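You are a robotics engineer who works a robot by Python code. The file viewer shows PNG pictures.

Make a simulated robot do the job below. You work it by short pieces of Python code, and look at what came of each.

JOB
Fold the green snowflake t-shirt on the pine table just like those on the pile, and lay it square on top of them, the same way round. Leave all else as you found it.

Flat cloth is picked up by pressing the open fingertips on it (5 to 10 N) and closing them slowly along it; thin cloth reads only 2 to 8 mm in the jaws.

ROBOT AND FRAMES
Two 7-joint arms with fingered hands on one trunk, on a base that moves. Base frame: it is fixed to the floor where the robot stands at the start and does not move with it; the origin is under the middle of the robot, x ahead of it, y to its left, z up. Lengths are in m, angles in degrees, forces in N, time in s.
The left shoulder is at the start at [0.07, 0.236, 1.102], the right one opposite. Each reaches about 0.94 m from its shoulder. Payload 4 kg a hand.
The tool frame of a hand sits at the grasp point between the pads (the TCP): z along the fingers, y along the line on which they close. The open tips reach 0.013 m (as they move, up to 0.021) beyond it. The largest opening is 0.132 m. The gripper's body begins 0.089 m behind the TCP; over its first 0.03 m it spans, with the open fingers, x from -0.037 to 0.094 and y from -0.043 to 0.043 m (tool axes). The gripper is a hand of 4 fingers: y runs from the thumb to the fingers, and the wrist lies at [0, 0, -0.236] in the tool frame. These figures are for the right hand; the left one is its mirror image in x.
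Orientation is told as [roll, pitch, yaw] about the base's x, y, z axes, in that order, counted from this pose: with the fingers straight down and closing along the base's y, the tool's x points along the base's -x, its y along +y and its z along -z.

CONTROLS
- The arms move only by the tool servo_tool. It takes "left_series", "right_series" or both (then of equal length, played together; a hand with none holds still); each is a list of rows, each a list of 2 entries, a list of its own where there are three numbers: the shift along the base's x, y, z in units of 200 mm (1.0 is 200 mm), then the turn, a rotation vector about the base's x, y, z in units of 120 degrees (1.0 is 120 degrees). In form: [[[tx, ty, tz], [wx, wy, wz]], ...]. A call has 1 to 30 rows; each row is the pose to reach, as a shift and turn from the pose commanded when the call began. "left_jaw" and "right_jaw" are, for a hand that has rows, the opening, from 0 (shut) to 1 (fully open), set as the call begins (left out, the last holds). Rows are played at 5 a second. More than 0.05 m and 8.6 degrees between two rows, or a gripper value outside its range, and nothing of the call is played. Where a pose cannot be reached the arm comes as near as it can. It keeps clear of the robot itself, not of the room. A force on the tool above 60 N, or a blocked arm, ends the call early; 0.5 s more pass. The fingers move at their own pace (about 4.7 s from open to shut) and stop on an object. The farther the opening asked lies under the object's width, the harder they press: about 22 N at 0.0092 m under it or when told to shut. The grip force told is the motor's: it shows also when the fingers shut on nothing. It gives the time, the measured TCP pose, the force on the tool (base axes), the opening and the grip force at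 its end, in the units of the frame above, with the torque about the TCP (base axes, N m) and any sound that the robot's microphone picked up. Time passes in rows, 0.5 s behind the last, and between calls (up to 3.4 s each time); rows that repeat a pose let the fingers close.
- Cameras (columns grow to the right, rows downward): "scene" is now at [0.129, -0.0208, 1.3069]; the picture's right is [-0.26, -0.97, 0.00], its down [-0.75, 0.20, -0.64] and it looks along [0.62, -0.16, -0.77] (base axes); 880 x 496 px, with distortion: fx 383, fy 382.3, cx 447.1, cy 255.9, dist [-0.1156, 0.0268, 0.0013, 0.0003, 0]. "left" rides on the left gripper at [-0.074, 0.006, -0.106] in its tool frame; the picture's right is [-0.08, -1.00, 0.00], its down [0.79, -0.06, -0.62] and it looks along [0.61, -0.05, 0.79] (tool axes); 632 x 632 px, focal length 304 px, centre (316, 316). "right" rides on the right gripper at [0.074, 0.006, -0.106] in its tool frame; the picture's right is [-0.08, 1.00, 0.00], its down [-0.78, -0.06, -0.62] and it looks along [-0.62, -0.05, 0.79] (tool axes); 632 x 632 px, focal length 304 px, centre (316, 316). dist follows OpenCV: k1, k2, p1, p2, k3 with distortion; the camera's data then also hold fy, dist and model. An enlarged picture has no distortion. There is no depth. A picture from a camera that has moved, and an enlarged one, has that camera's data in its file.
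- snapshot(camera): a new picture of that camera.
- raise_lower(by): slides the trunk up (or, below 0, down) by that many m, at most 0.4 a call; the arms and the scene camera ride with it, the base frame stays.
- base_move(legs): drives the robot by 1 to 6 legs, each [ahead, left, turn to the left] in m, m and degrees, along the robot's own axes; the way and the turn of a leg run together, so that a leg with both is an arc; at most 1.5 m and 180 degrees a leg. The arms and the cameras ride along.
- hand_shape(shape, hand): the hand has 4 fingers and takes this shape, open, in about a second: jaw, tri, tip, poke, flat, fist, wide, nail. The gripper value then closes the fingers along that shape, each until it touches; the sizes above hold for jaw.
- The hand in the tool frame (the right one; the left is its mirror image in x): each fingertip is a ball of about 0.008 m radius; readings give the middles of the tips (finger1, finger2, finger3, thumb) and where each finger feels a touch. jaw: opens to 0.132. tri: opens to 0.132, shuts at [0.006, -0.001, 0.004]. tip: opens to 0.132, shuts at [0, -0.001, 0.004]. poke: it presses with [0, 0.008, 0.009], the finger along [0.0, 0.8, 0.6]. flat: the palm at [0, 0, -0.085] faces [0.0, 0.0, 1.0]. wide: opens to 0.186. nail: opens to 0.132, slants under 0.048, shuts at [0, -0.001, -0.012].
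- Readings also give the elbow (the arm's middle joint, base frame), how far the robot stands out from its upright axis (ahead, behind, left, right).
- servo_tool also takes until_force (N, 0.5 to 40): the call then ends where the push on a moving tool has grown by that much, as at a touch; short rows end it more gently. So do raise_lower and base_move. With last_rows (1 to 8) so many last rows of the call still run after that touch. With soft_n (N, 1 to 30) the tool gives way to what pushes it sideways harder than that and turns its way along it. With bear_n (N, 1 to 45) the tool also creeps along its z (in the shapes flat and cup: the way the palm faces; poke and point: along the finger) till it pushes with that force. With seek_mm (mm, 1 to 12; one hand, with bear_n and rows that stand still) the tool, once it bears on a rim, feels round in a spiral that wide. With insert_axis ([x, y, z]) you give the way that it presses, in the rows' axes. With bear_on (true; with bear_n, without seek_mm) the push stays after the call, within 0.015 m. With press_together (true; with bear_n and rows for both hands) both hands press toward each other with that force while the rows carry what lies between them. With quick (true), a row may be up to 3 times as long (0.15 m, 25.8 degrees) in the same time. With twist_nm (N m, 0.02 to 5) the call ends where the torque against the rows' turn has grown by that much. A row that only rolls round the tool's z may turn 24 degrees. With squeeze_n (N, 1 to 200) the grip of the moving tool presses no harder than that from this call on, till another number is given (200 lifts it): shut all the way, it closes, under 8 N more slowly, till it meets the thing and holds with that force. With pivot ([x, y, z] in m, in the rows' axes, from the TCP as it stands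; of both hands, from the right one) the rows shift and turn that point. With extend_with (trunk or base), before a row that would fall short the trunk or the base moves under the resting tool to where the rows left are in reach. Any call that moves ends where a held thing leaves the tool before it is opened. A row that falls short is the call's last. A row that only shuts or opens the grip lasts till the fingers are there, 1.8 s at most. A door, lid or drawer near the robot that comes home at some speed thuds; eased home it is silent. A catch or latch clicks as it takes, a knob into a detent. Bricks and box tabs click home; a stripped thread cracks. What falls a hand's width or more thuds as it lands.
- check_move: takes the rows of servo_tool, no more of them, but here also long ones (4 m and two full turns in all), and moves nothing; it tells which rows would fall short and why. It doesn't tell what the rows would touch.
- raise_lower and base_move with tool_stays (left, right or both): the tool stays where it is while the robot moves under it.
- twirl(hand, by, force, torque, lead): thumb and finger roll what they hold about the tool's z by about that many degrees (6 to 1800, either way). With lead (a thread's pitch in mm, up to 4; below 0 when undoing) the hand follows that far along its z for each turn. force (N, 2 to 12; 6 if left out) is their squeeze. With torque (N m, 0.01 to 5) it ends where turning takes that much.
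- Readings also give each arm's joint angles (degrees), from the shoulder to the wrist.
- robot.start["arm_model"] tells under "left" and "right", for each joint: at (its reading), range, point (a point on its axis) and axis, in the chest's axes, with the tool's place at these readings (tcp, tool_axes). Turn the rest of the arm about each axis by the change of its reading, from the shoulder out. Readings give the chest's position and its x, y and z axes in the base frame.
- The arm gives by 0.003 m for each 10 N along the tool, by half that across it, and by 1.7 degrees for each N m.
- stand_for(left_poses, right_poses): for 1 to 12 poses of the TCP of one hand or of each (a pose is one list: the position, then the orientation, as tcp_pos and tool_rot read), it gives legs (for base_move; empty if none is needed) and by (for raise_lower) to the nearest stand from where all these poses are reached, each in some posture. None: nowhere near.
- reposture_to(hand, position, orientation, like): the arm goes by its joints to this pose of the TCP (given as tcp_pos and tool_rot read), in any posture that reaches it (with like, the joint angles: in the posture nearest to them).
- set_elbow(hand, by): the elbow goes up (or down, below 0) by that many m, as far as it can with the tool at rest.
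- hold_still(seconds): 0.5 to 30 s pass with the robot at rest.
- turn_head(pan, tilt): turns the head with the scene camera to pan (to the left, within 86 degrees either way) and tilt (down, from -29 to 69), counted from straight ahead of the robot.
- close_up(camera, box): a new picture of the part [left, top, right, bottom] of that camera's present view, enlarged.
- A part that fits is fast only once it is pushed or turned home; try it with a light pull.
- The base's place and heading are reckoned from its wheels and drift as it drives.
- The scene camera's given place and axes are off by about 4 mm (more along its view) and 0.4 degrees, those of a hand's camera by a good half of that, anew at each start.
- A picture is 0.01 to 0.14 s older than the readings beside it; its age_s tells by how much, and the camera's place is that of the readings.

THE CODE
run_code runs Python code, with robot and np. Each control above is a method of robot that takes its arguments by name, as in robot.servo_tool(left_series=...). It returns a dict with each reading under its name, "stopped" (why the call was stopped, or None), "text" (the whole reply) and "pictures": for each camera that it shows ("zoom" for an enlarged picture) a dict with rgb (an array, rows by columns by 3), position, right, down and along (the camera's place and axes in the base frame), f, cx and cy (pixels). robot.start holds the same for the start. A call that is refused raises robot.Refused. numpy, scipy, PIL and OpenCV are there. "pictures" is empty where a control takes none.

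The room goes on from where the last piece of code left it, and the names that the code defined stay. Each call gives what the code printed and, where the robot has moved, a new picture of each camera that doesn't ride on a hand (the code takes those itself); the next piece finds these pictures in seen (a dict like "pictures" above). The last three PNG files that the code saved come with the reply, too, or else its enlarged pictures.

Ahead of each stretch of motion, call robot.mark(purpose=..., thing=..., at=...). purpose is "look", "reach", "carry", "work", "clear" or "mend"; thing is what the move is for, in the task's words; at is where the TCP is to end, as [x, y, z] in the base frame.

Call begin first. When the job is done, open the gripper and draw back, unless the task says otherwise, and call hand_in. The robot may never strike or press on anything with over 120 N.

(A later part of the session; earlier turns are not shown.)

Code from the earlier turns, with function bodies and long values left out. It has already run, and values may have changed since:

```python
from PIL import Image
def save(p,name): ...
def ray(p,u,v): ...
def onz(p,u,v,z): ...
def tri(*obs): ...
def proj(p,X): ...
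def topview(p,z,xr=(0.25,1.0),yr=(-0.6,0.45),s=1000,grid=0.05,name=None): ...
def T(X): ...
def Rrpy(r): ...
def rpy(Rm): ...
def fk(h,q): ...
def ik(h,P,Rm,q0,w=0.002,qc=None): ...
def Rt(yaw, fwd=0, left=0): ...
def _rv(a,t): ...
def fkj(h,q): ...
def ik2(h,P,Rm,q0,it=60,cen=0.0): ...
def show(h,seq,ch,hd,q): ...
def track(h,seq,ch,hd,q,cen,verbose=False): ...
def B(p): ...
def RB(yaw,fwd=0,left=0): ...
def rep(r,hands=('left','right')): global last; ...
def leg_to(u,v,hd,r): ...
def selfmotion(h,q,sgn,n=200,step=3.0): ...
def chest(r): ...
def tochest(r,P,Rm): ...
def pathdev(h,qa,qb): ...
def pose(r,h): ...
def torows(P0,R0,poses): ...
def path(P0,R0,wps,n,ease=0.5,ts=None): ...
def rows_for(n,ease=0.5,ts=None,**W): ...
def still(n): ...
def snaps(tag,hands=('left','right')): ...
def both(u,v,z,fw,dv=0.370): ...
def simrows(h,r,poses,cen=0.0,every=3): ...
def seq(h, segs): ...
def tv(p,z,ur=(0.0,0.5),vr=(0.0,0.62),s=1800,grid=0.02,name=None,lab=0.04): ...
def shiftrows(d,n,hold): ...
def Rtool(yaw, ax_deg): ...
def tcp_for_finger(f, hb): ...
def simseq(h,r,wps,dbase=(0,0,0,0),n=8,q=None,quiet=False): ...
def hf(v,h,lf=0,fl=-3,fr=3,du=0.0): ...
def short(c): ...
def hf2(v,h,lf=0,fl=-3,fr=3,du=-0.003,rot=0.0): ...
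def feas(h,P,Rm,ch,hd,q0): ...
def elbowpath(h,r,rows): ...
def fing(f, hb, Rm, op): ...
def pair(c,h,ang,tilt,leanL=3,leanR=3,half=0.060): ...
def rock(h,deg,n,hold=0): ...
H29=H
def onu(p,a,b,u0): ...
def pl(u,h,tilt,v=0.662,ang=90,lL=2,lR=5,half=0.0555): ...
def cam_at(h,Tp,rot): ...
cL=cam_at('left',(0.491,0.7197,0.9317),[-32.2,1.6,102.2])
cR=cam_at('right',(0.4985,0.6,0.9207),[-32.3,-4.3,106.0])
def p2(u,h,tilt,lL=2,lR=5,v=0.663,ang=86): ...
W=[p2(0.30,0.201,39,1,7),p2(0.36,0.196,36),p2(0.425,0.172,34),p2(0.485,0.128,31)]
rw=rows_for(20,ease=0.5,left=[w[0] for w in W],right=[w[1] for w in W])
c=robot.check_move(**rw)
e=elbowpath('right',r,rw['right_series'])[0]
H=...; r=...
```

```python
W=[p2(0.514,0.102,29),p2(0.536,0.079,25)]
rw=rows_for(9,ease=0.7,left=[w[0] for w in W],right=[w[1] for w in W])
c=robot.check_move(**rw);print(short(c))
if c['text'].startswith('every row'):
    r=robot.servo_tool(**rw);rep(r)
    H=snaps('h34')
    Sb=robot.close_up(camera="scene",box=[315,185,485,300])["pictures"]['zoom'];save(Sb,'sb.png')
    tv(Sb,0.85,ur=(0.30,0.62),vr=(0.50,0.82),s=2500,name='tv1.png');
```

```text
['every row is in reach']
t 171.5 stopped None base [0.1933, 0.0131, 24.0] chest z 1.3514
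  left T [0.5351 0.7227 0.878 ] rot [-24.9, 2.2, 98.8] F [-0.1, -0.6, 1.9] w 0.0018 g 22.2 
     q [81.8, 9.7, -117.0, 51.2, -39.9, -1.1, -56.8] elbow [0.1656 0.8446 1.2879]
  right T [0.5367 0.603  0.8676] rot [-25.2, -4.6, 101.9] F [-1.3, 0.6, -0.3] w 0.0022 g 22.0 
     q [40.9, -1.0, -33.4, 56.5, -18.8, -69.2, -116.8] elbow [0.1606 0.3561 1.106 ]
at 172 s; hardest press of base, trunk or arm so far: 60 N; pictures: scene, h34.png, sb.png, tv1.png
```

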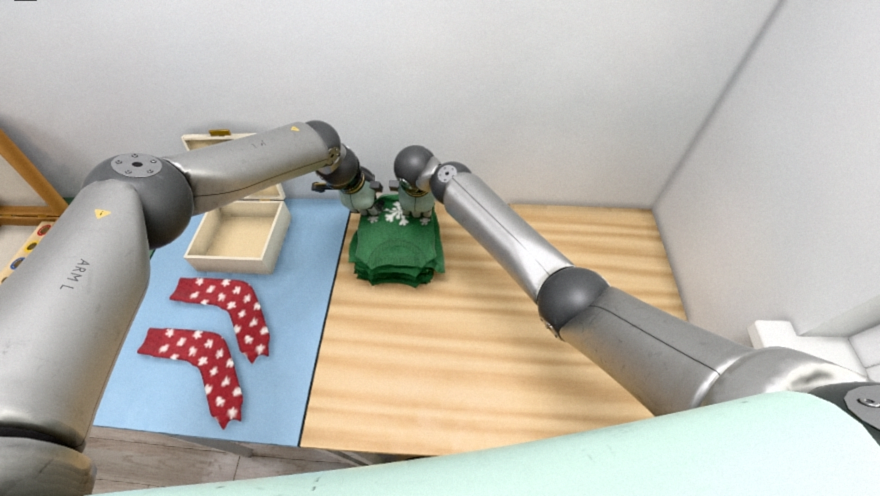

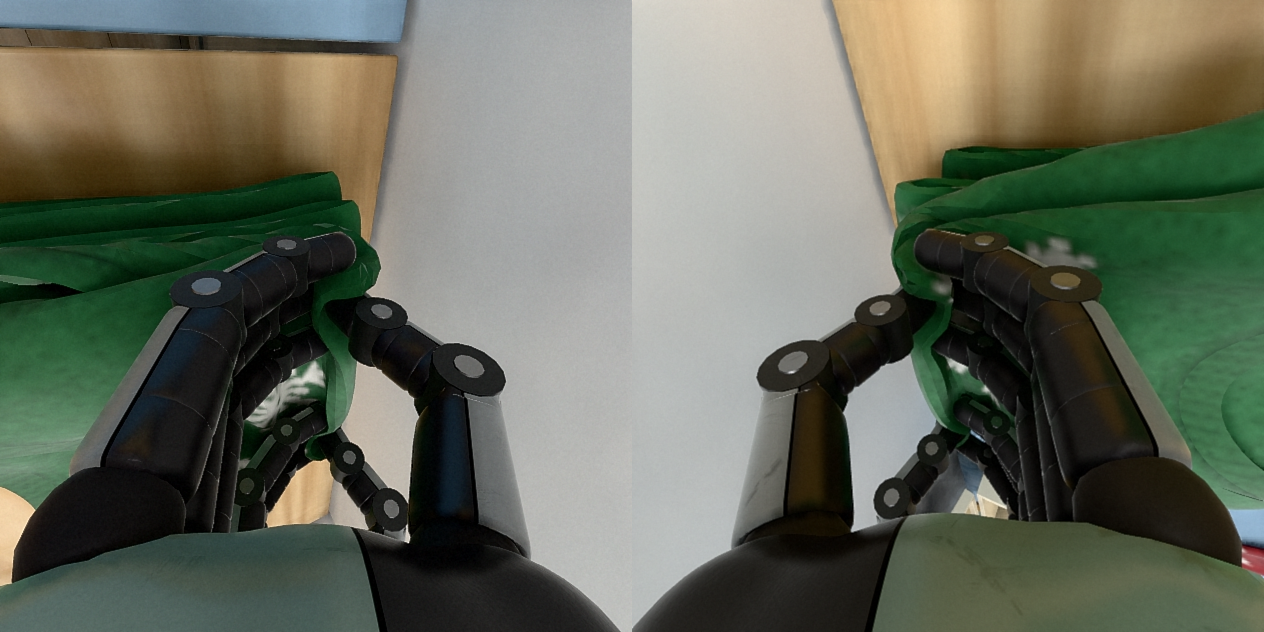

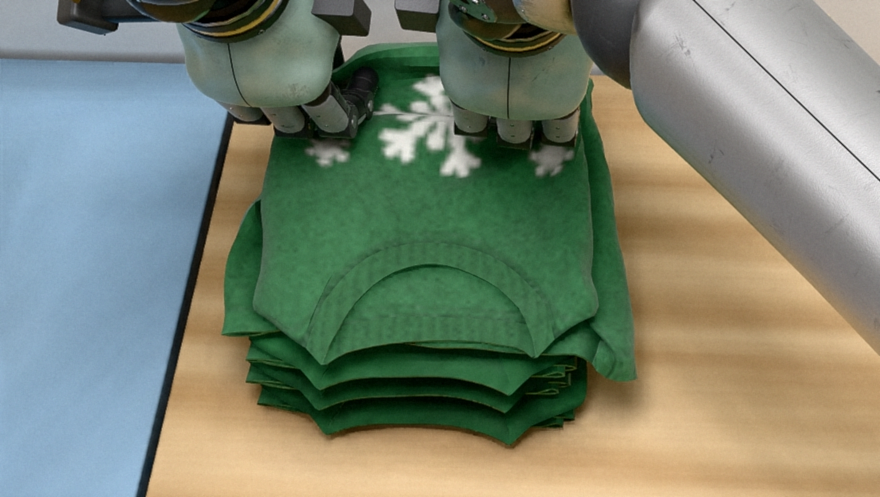

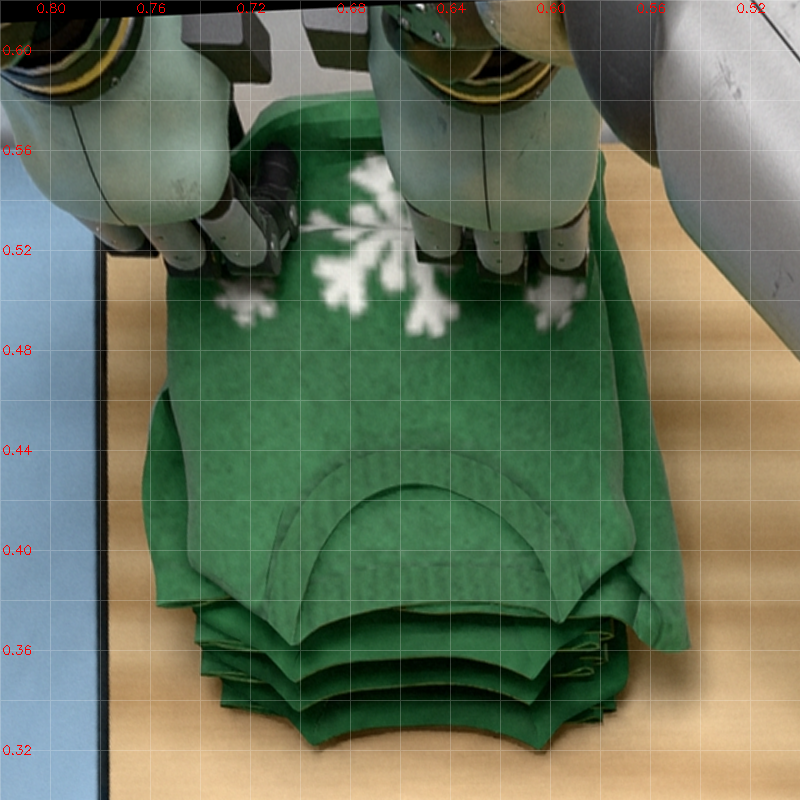

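```python
W=[p2(0.549,0.088,25)]
ls=seq('left',[([W[0][0]],6,0),([W[0][0]],2,0)]);rs=seq('right',[([W[0][1]],6,0),([W[0][1]],2,0)])
c=robot.check_move(left_series=ls,right_series=rs);print(short(c))
if c['text'].startswith('every row'):
    robot.mark(purpose="clear",thing="folded green t-shirt on the pile",at=W[0][1][0].tolist())
    r=robot.servo_tool(left_series=ls,right_series=rs,left_jaw=0.2,right_jaw=0.2);rep(r)
    H=snaps('h35')
    La=robot.close_up(camera="left",box=[200,160,500,460])["pictures"]['zoom']
    Ra=robot.close_up(camera="right",box=[130,150,430,450])["pictures"]['zoom']
    Image.fromarray(np.hstack([La['rgb'],Ra['rgb']])).save('h35z.png')
    Sb=robot.close_up(camera="scene",box=[315,185,485,300])["pictures"]['zoom'];save(Sb,'sb.png')
```

```text
['every row is in reach']
t 173.6 stopped None base [0.1933, 0.0131, 24.0] chest z 1.3524
  left T [0.5497 0.7225 0.8858] rot [-24.8, 1.8, 98.8] F [0.0, 0.0, 0.6] w 0.027 g 0.1 
     q [81.8, 6.7, -117.4, 45.4, -40.9, 1.9, -58.1] elbow [0.1706 0.8267 1.289 ]
  right T [0.5488 0.6031 0.8753] rot [-25.1, -4.5, 101.3] F [-0.6, -0.2, -0.7] w 0.0264 g 0.1 
     q [42.5, -2.2, -32.0, 53.8, -16.6, -69.1, -119.7] elbow [0.1656 0.3643 1.1151]
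at 174 s; hardest press of base, trunk or arm so far: 60 N; pictures: scene, h35.png, h35z.png, sb.png
```

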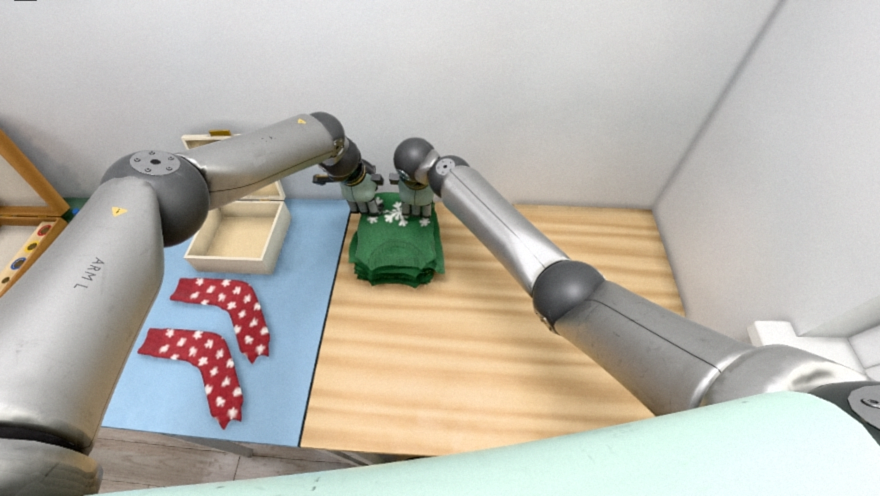

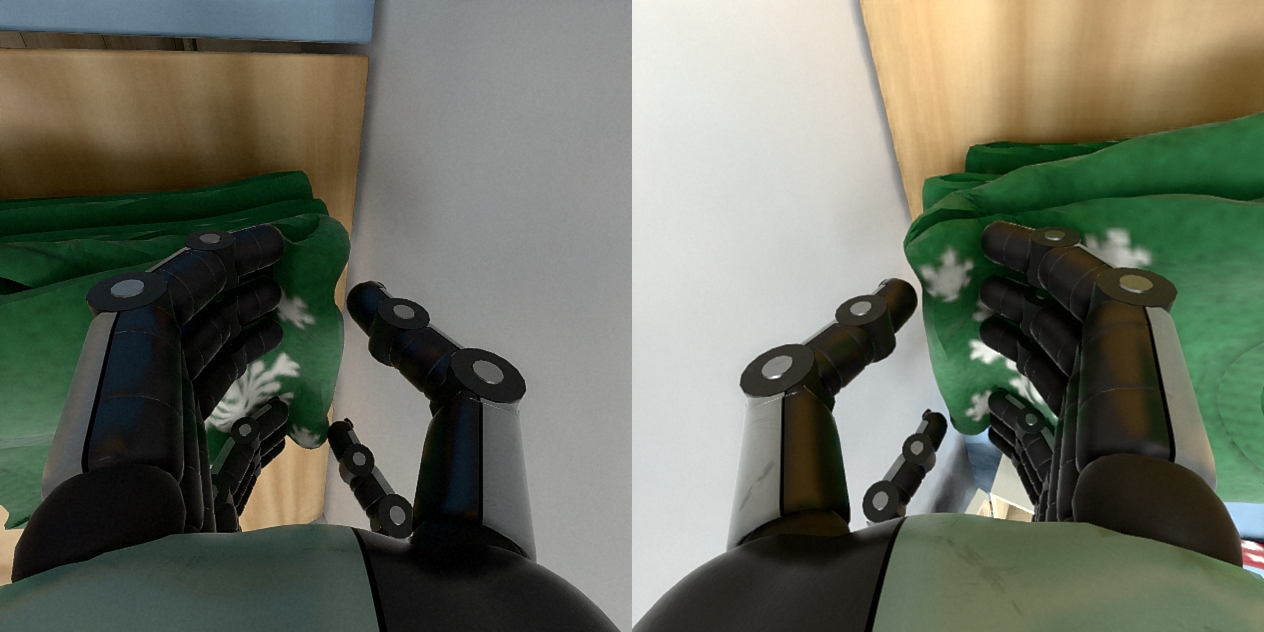

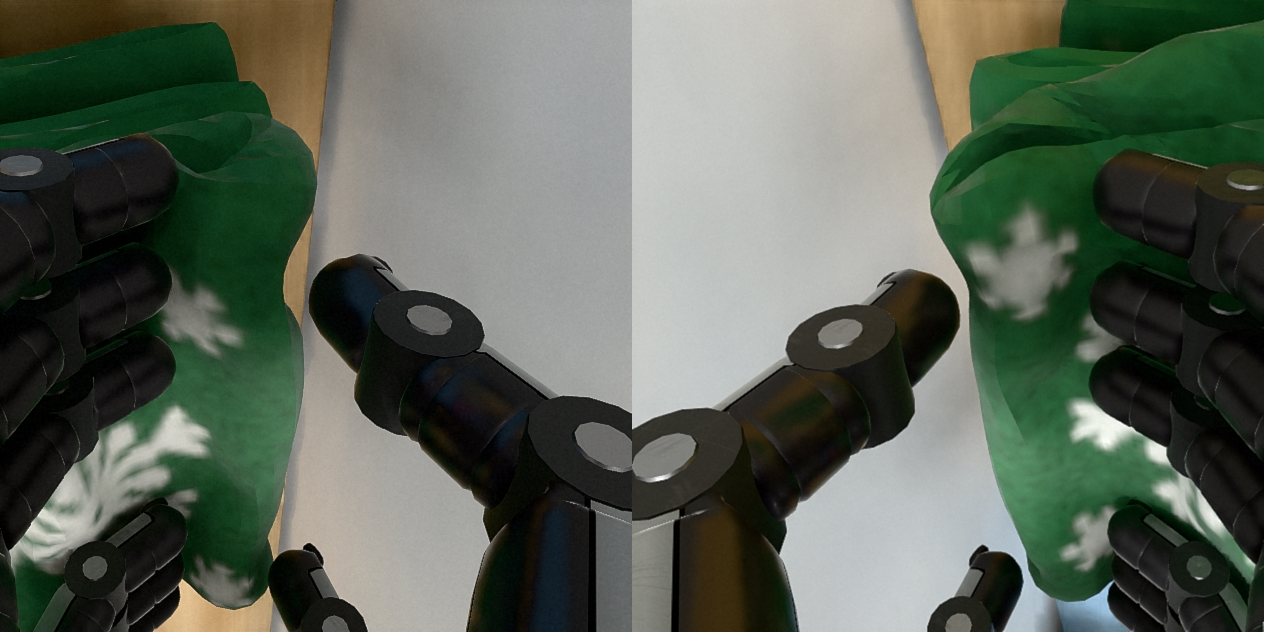

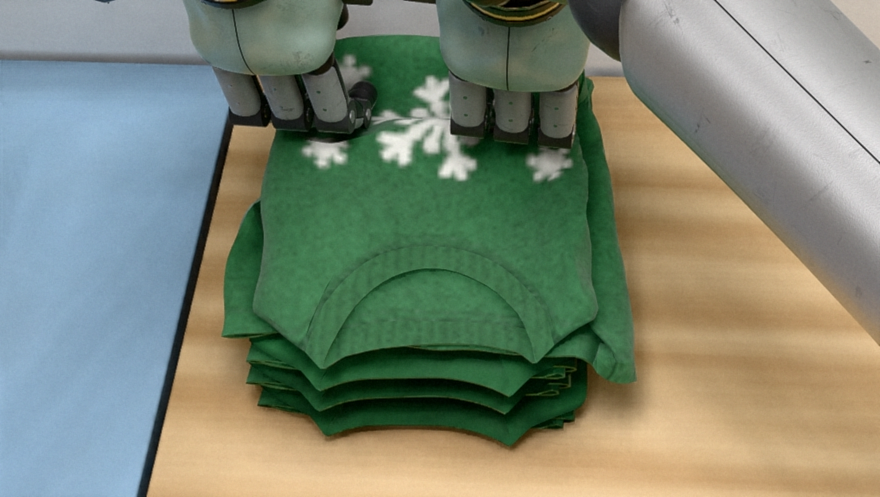

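```python
wl=[(B((0.543,0.724,0.925)),RB(86,25,-2)),(B((0.48,0.79,0.94)),RB(86,18,-2)),(B((0.42,0.815,0.93)),RB(86,10,-2))]
wr=[(B((0.543,0.601,0.915)),RB(86,25,5)),(B((0.47,0.52,0.93)),RB(86,18,5)),(B((0.40,0.49,0.92)),RB(86,12,5))]
rw=rows_for(15,ease=0.6,left=wl,right=wr)
c=robot.check_move(**rw);print(short(c));e=elbowpath('right',r,rw['right_series'])[0];print(e[:,1].min(),e[:,2].min())
if c['text'].startswith('every row'):
    robot.mark(purpose="clear",thing="folded green t-shirt on the pile",at=wr[-1][0].tolist())
    r=robot.servo_tool(**rw);rep(r)
    H=snaps('h36');H36=H
    Sb=robot.close_up(camera="scene",box=[315,180,485,300])["pictures"]['zoom'];save(Sb,'sb.png');S36=Sb
    tv(Sb,0.855,ur=(0.30,0.62),vr=(0.50,0.82),s=2500,name='tv1.png');
```

```text
['every row is in reach']
0.35021092375098467 1.0327537746285
t 179.6 stopped None base [0.1933, 0.0131, 24.0] chest z 1.3513
  left T [0.4191 0.8155 0.9302] rot [-10.4, 1.3, 99.5] F [0.1, 0.2, 0.5] w 0.0269 g 0.0 
     q [93.3, 27.5, -118.1, 76.1, -55.3, 3.8, -53.5] elbow [0.1264 0.9434 1.3549]
  right T [0.4004 0.4898 0.9203] rot [-11.8, -5.4, 99.5] F [-0.1, 0.2, -0.5] w 0.0261 g 0.1 
     q [82.9, 29.8, -101.8, 93.7, -67.0, -17.7, -13.0] elbow [0.2572 0.2025 1.306 ]
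at 180 s; hardest press of base, trunk or arm so far: 60 N; pictures: scene, h36.png, sb.png, tv1.png
```

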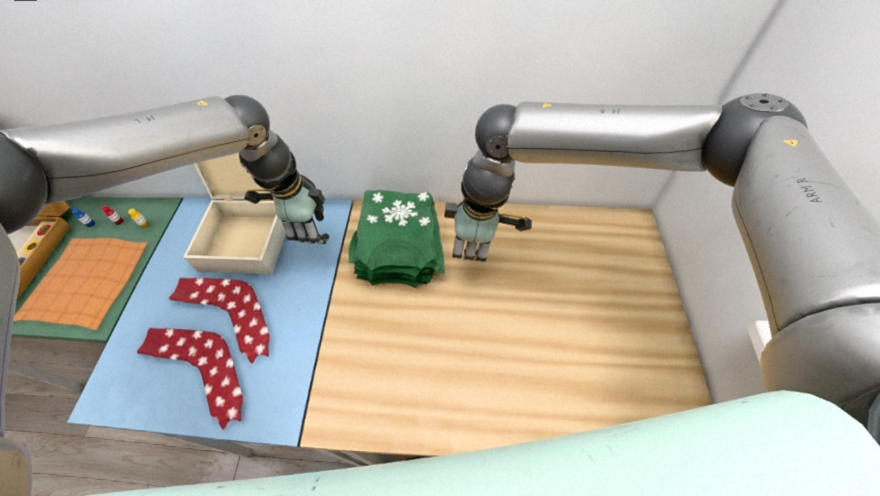

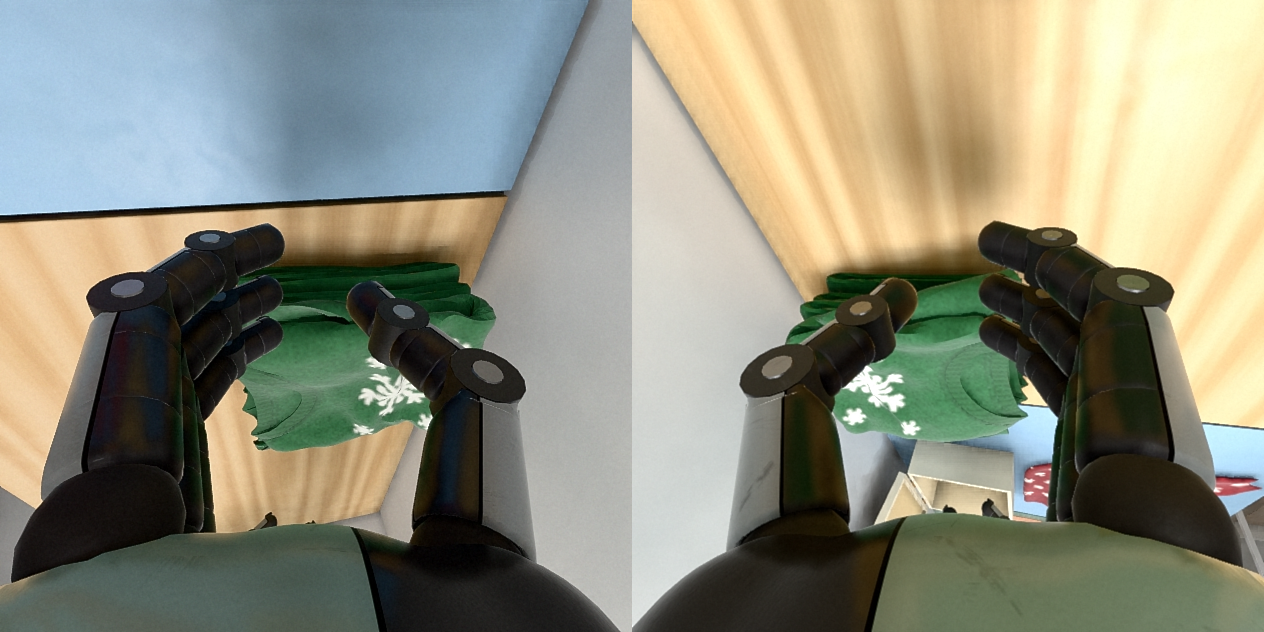

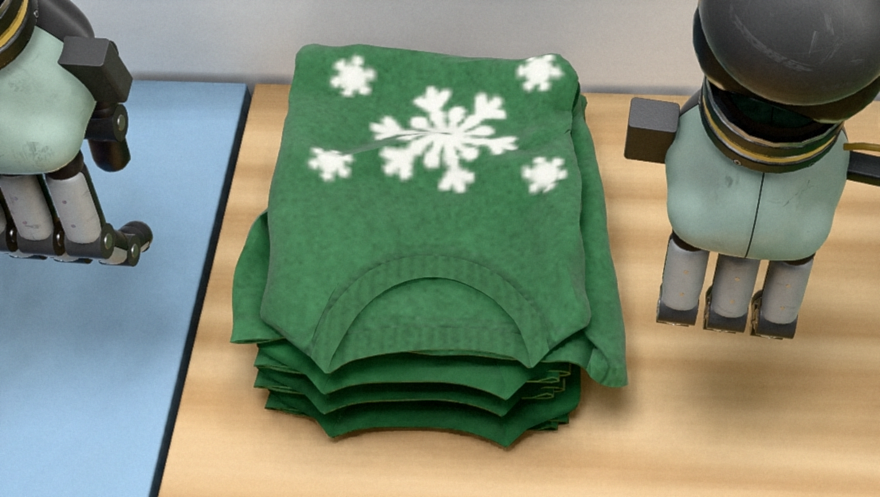

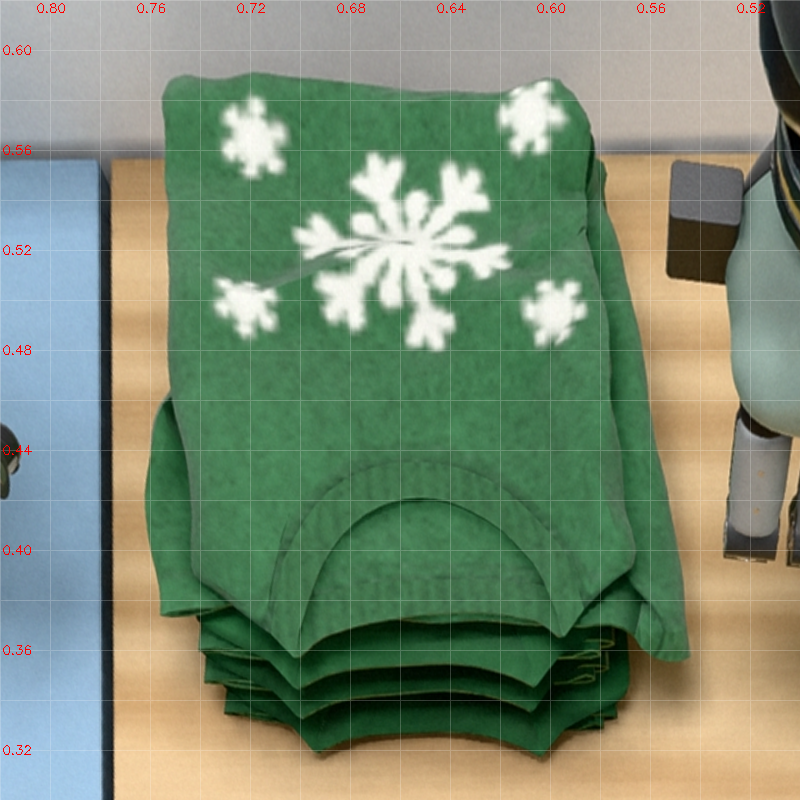

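```python
z=robot.close_up(camera="scene",box=[315,180,485,300])
Sb=z['pictures']['zoom']
save(Sb,'zz.png')
tv(Sb,0.85,ur=(0.30,0.62),vr=(0.50,0.82),s=2500,name='tv1.png')
s=robot.snapshot(camera="scene")
save(s['pictures']['scene'],'sc.png')
rep(r,['left','right'])
import inspect
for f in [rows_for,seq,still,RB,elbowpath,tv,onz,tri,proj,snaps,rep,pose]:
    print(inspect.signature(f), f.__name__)
```

```text
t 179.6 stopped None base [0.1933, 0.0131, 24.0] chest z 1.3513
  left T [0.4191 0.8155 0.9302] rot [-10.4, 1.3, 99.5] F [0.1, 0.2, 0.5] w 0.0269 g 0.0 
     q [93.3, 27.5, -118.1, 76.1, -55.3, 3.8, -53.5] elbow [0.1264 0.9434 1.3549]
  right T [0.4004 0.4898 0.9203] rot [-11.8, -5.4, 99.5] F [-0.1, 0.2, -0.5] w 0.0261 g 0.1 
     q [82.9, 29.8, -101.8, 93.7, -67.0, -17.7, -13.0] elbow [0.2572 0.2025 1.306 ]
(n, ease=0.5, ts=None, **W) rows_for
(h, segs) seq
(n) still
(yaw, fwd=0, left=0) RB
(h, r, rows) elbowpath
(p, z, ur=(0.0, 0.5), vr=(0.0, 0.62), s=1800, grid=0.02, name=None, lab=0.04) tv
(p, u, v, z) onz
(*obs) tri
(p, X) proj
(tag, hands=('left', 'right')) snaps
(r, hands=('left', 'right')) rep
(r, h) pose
at 180 s; hardest press of base, trunk or arm so far: 60 N; pictures: zz.png, tv1.png, sc.png
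```

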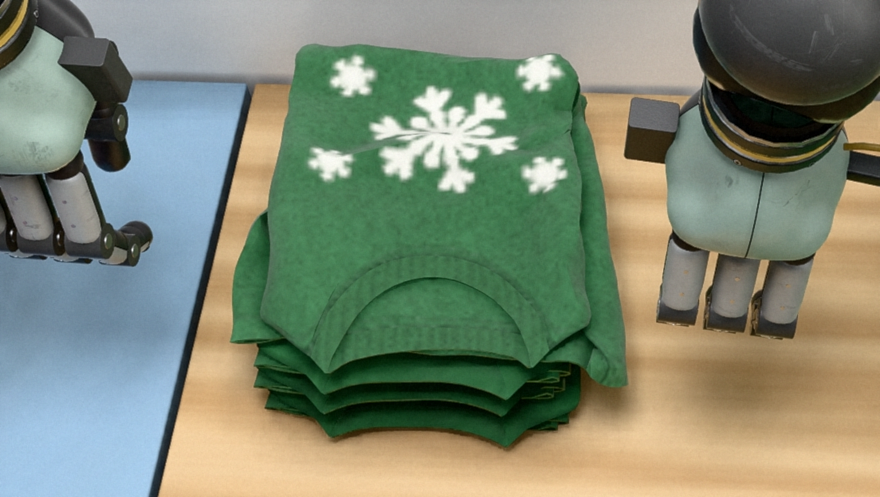

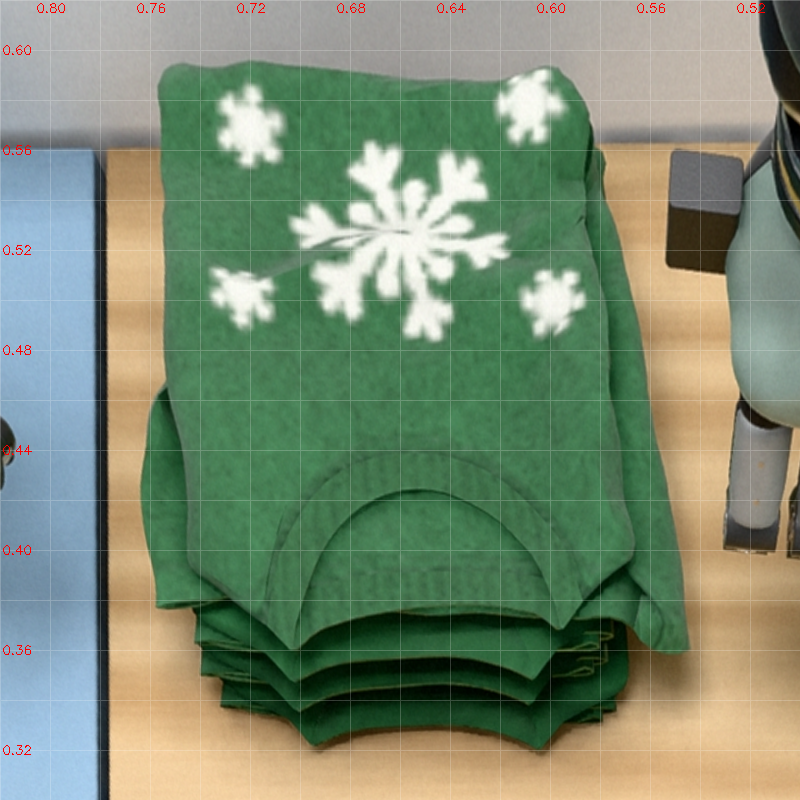

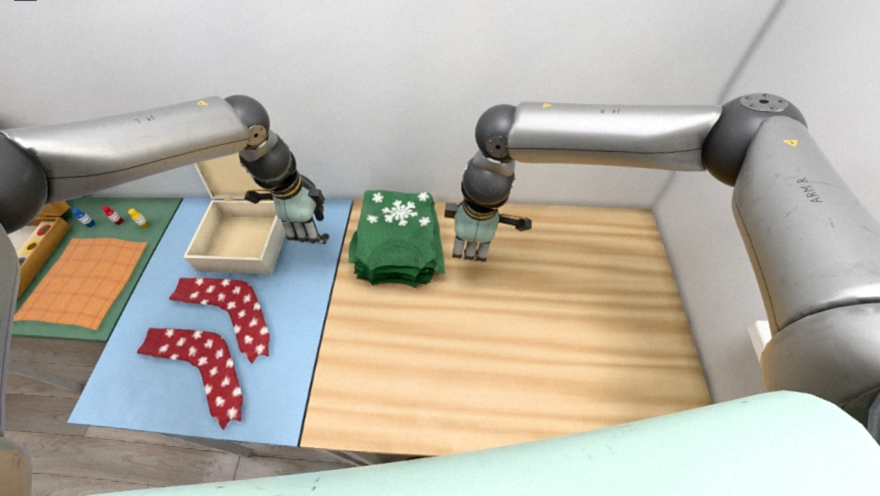

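```python
snaps('k')
for h in ['left','right']:
    p=H[h]
    print(h,T(np.array(p['position'])))
    print(proj(p,B((0.40,0.66,0.84))))
```

```text
left [0.4    0.8938 1.0318]
(array(277.7657), np.float64(374.87288338150574))
right [0.3672 0.4087 1.0158]
(array(360.5914), np.float64(377.94557714757804))
at 180 s; hardest press of base, trunk or arm so far: 60 N; pictures: k.png
```

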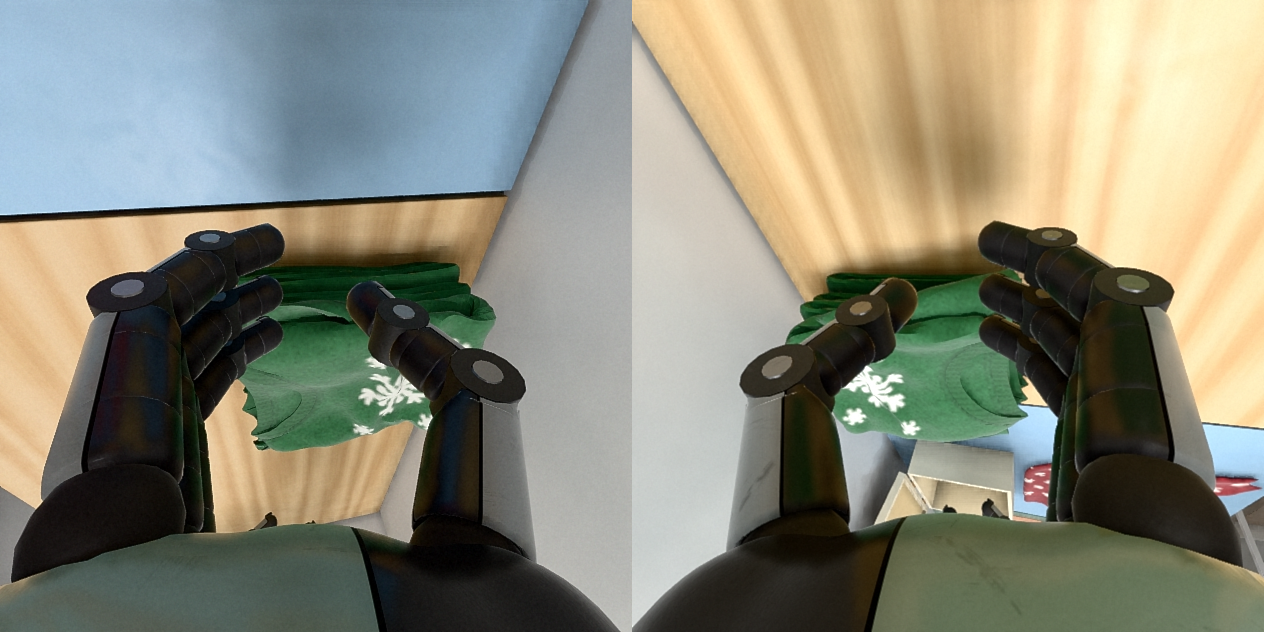

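```python
zl=robot.close_up(camera="left",box=[220,220,500,470])['pictures']['zoom']
zr=robot.close_up(camera="right",box=[140,220,420,470])['pictures']['zoom']
save(zl,'zl.png');save(zr,'zr.png')
print(zl['rgb'].shape)
```

```text
(632, 632, 3)
at 180 s; hardest press of base, trunk or arm so far: 60 N; pictures: zl.png, zr.png
```

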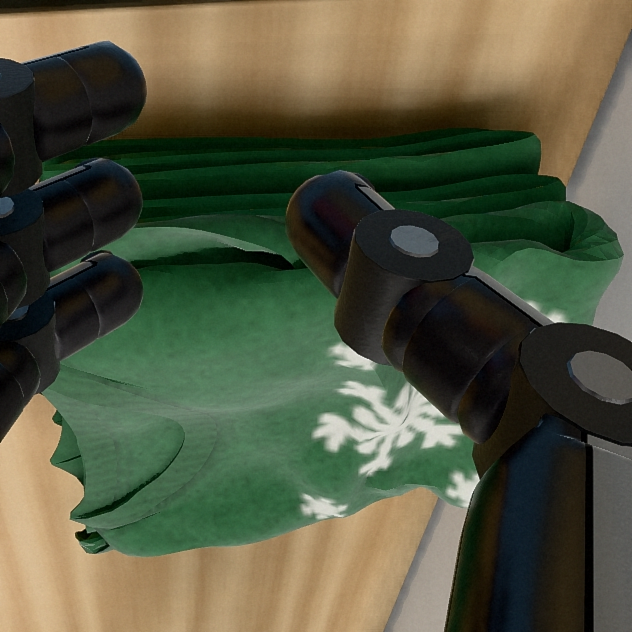

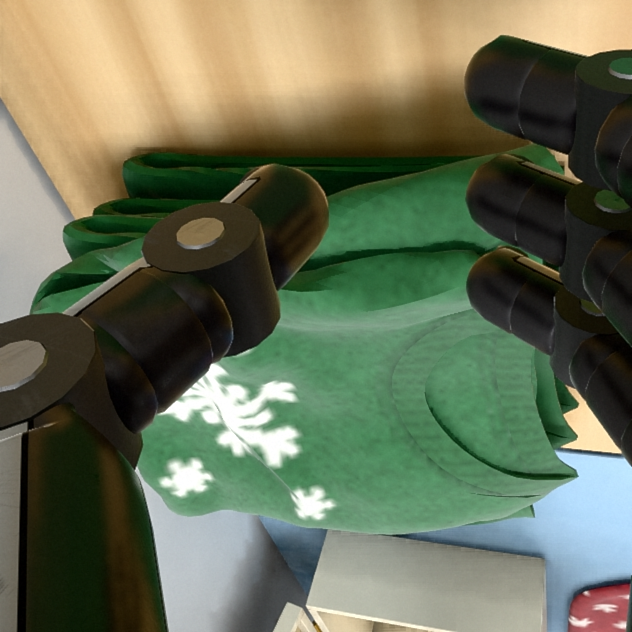

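```python
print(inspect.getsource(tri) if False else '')
z2=robot.close_up(camera="scene",box=[415,245,455,285])['pictures']['zoom']
zl2=robot.close_up(camera="left",box=[235,400,305,470])['pictures']['zoom']
zr2=robot.close_up(camera="right",box=[300,235,410,345])['pictures']['zoom']
save(z2,'z2.png');save(zl2,'zl2.png');save(zr2,'zr2.png')
print(z2['rgb'].shape,zl2['rgb'].shape,zr2['rgb'].shape)
```

```text
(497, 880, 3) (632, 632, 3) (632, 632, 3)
at 180 s; hardest press of base, trunk or arm so far: 60 N; pictures: z2.png, zl2.png, zr2.png
```

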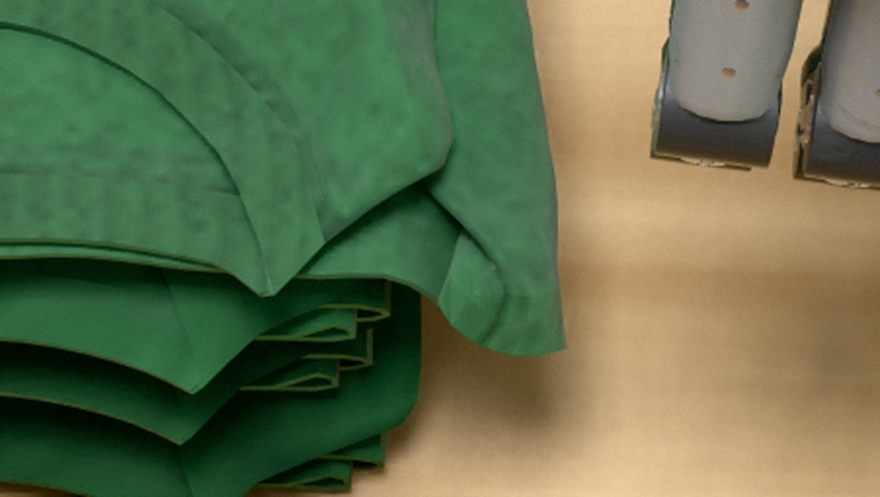

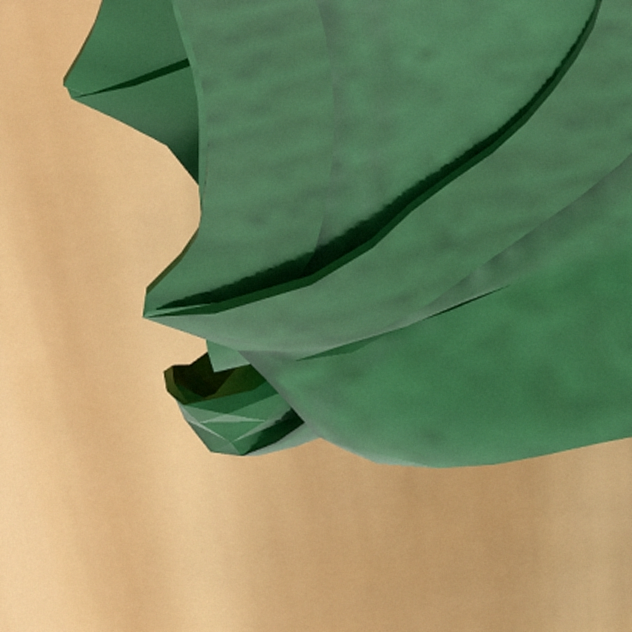

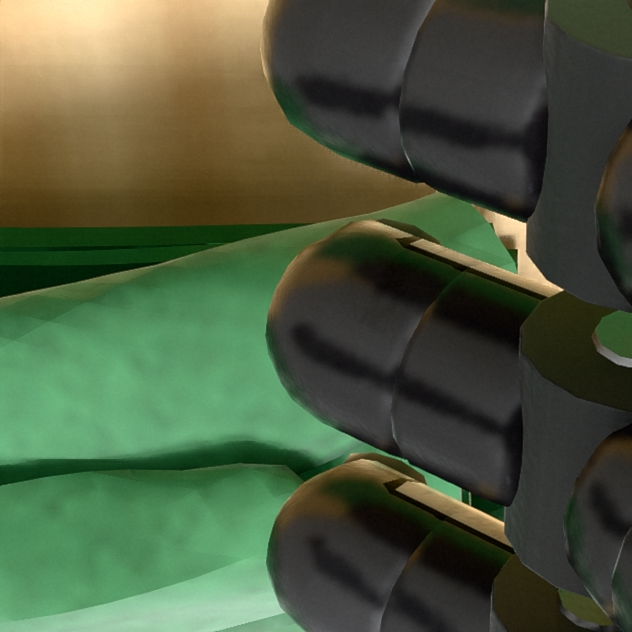

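```python
def tt(*o):
    x=tri(*o)
    return x
print('corner s+r',tt((z2,566,347),(zr2,460,190)))
for nm,o in [('corner s+r',((z2,566,347),(zr2,460,190))),('collarR s+l',((z2,268,296),(zl2,145,316))),('collar2 s+l',((z2,195,392),(zl2,66,85))),('bunch s+l',((z2,478,345),(zl2,167,375))),('corner s+l',((z2,566,347),(zl2,240,455))),
  ('collarR s+r',((Sb,535,368),(zr,545,350))),('collarL s+r',((Sb,329,374),(zr,577,477))),('hemL s+r',((Sb,231,342),(zr,534,516))),('collar2L s+r',((Sb,325,394),(zr,578,437)))]:
    x=tri(*o)
    X=x[0] if isinstance(x,tuple) else x
    print(nm,np.round(T(np.array(X)),4),x[1] if isinstance(x,tuple) else '')
print(r.keys())
print(r['text'])
```

```text
corner s+r (array([0.7408, 0.1854, 0.8189]), [0.0003, 0.0003])
corner s+r [0.3793 0.5448 0.8189] [0.0003, 0.0003]
collarR s+l [0.3645 0.5942 0.8593] [0.0018, 0.0018]
collar2 s+l [0.3577 0.6078 0.8365] [0.0014, 0.0014]
bunch s+l [0.3632 0.5584 0.8475] [0.0016, 0.0016]
corner s+l [0.3672 0.5421 0.8487] [0.0056, 0.0056]
collarR s+r [0.371  0.5959 0.8605] [0.0085, 0.0085]
collarL s+r [0.363  0.7029 0.8512] [0.0038, 0.0038]
hemL s+r [0.3845 0.7602 0.8445] [0.0035, 0.0035]
collar2L s+r [0.3635 0.7089 0.8275] [0.0029, 0.0029]
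dict_keys(['stopped', 'text', 't', 'left_tcp_pos', 'left_tool_rot', 'left_contact_force', 'left_moment', 'left_grip_width', 'left_grip_force', 'left_shape', 'left_fingertips', 'left_joint angles', 'left_elbow', 'right_tcp_pos', 'right_tool_rot', 'right_contact_force', 'right_moment', 'right_grip_width', 'right_grip_force', 'right_shape', 'right_fingertips', 'right_joint angles', 'right_elbow', "left joints allow a turn about the tool's z of", "right joints allow a turn about the tool's z of", 'trunk travel left (down, up)', 'robot x, y, heading', 'stands out', 'chest position', 'chest axes', 'head pan, tilt', 'hardest press of base, trunk or arm so far', 'stops so far', 'pictures'])
t: 179.6
left_tcp_pos: [0.7163, 0.4579, 0.9302]
left_tool_rot: [-10.4, 1.3, 99.5]
left_contact_force: [0.1, 0.2, 0.5]
left_moment: [-0.05, 0.03, -0.01]
left_grip_width: 0.0269
left_grip_force: 0.0
left_shape: jaw
left_fingertips: [[-0.0234, 0.0206, 0.0056], [0.0005, 0.0214, 0.0054], [0.0224, 0.0201, 0.0061], [-0.0001, -0.0232, 0.0028]]
left_joint angles: [93.3, 27.5, -118.1, 76.1, -55.3, 3.8, -53.5]
left_elbow: [0.4018, 0.514, 1.3549]
right_tcp_pos: [0.7741, 0.1368, 0.9203]
right_tool_rot: [-11.8, -5.4, 99.5]
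right_contact_force: [-0.1, 0.2, -0.5]
right_moment: [-0.02, -0.04, -0.01]
right_grip_width: 0.0261
right_grip_force: 0.1
right_shape: jaw
right_fingertips: [[0.0236, 0.0202, 0.0048], [0.0004, 0.0212, 0.0057], [-0.0239, 0.021, 0.0044], [-0.0003, -0.0227, 0.004]]
right_joint angles: [82.9, 29.8, -101.8, 93.7, -67.0, -17.7, -13.0]
right_elbow: [0.7019, -0.176, 1.306]
left joints allow a turn about the tool's z of: [130.0, -250.0]
right joints allow a turn about the tool's z of: [190.0, -180.0]
trunk travel left (down, up): [-0.831, 0.109]
robot x, y, heading: [0.1933, 0.0131, 24.0]
stands out: [0.72, 0.29, 0.46, 0.45]
chest position: [0.2015, 0.0184, 1.3513]
chest axes: [[0.9132, 0.4075, -0.0045], [-0.4075, 0.9132, -0.0001], [0.004, 0.0019, 1.0]]
head pan, tilt: [-8.0, 56.0]
hardest press of base, trunk or arm so far: 60 N
stops so far: 1
at 180 s; hardest press of base, trunk or arm so far: 60 N; pictures: none, as the robot has not moved
```

```python
def Td(d): return T(B((0,0,0))+np.array(d))-T(B((0,0,0)))
def Rm(R): return R.as_matrix() if hasattr(R,'as_matrix') else np.array(R)
for a in [(175,0,35),(5,0,-35),(86,12,5)]:
    M=Rm(RB(*a)); print(a,'x',np.round(Td(M[:,0]),2),'y',np.round(Td(M[:,1]),2),'z',np.round(Td(M[:,2]),2))
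sc=s['pictures']['scene']
for nm,px,zz_ in [('box near right bottom',(272,274),0.786),('box near right top',(264,262),0.86),('box far right top',(283,203),0.86)]:
    print(nm,np.round(T(onz(sc,px[0],px[1],zz_)),3))
tipL=np.array([0,0.033,0.005])
def tcp_for(tipT,R): return B(tipT)-Rm(R)@tipL
RR=RB(175,0,35); RL=RB(5,0,-35)
for nm,R_,tp in [('r',RR,(0.418,0.522,0.824)),('l',RL,(0.42,0.79,0.836))]:
    P=tcp_for(tp,R_); print(nm,'tcp',np.round(T(P),3),'thumb',np.round(T(P+Rm(R_)@np.array([0,-0.035,0.004])),3),'wrist',np.round(T(P+Rm(R_)@np.array([0,0,-0.236])),3))
Pr1=tcp_for((0.418,0.515,0.865),RR); Pr2=tcp_for((0.418,0.522,0.824),RR)
Pl1=tcp_for((0.42,0.797,0.877),RL); Pl2=tcp_for((0.42,0.788,0.836),RL)
kw=rows_for(18,left=[(Pl1,RL),(Pl2,RL)],right=[(Pr1,RR),(Pr2,RR)])
c=robot.check_move(**kw); print(c['text'])
for h in ['left','right']:
    e,q=elbowpath(h,r,kw[h+'_series']); print(h,np.round(np.array(e)[::3],3),np.round(q,0) if np.ndim(q)==1 else np.round(np.array(q)[-1],0))
```

```text
(175, 0, 35) x [ 1.   -0.07 -0.05] y [-0.09 -0.82 -0.57] z [ 0.    0.57 -0.82]
(5, 0, -35) x [-1.   -0.07  0.05] y [-0.09  0.82 -0.57] z [-0.   -0.57 -0.82]
(86, 12, 5) x [-0.07 -0.99 -0.1 ] y [-0.98  0.09 -0.2 ] z [ 0.21  0.09 -0.97]
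box near right bottom [0.376 0.957 0.786]
box near right top [0.363 0.943 0.86 ]
box far right top [0.535 0.95  0.86 ]
r tcp [0.421 0.546 0.847] thumb [0.424 0.577 0.864] wrist [0.421 0.411 1.04 ]
l tcp [0.423 0.766 0.859] thumb [0.426 0.735 0.876] wrist [0.423 0.901 1.052]
every row is in reach
left fingertips at the last pose, as now bent (base frame): [[0.749, 0.428, 0.842], [0.727, 0.422, 0.842], [0.706, 0.414, 0.844], [0.739, 0.389, 0.87]]
right fingertips at the last pose, as now bent (base frame): [[0.805, 0.186, 0.83], [0.782, 0.182, 0.831], [0.759, 0.178, 0.832], [0.777, 0.218, 0.857]]
left [[0.126 0.95  1.355]
 [0.115 0.964 1.355]
 [0.108 0.973 1.351]
 [0.113 0.968 1.342]
 [0.128 0.945 1.327]
 [0.142 0.918 1.305]] [  81.   19. -133.   46.  -22.   52. -130.]
right [[0.258 0.199 1.306]
 [0.252 0.179 1.307]
 [0.244 0.159 1.305]
 [0.24  0.15  1.302]
 [0.244 0.16  1.297]
 [0.25  0.18  1.289]] [  77.   31. -115.   74.  -26.   16. -115.]
at 180 s; hardest press of base, trunk or arm so far: 60 N; pictures: scene
```

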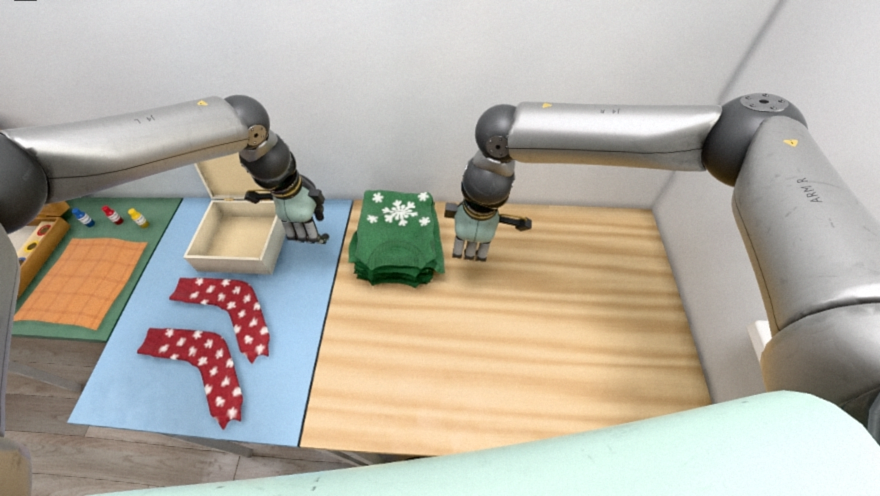

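```python
robot.mark(purpose="reach",thing="flared hem edges of the folded t-shirt",at=[float(x) for x in Pr2])
r=robot.servo_tool(left_jaw=0.38,right_jaw=0.38,**kw); last=r
rep(r,['left','right'])
for h in ['left','right']:
    P,R_=pose(r,h); print(h,[np.round(T(P+Rm(R_)@np.array(t)),3) for t in r[h+'_fingertips']])
snaps('k2')
Sb2=robot.close_up(camera="scene",box=[315,180,485,300])['pictures']['zoom']; save(Sb2,'zz.png')
```

```text
t 183.8 stopped None base [0.1933, 0.0131, 24.0] chest z 1.3523
  left T [0.4227 0.7638 0.8591] rot [-35.0, 2.6, 17.5] F [-0.3, 0.4, 0.1] w 0.0478 g 0.1 
     q [81.1, 19.2, -132.9, 46.2, -21.9, 51.1, -130.1] elbow [0.1416 0.9026 1.2801]
  right T [0.4203 0.5468 0.8472] rot [-34.6, -3.0, -170.2] F [1.0, 0.5, -0.8] w 0.0498 g 0.0 
     q [77.2, 29.9, -115.8, 73.9, -26.6, 16.5, -115.2] elbow [0.2478 0.1974 1.2701]
left [array([0.443, 0.789, 0.834]), array([0.419, 0.787, 0.835]), array([0.397, 0.786, 0.836]), array([0.425, 0.734, 0.876])]
right [array([0.44 , 0.521, 0.822]), array([0.418, 0.522, 0.825]), array([0.395, 0.524, 0.826]), array([0.423, 0.579, 0.863])]
at 184 s; hardest press of base, trunk or arm so far: 60 N; pictures: scene, k2.png, zz.png
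```

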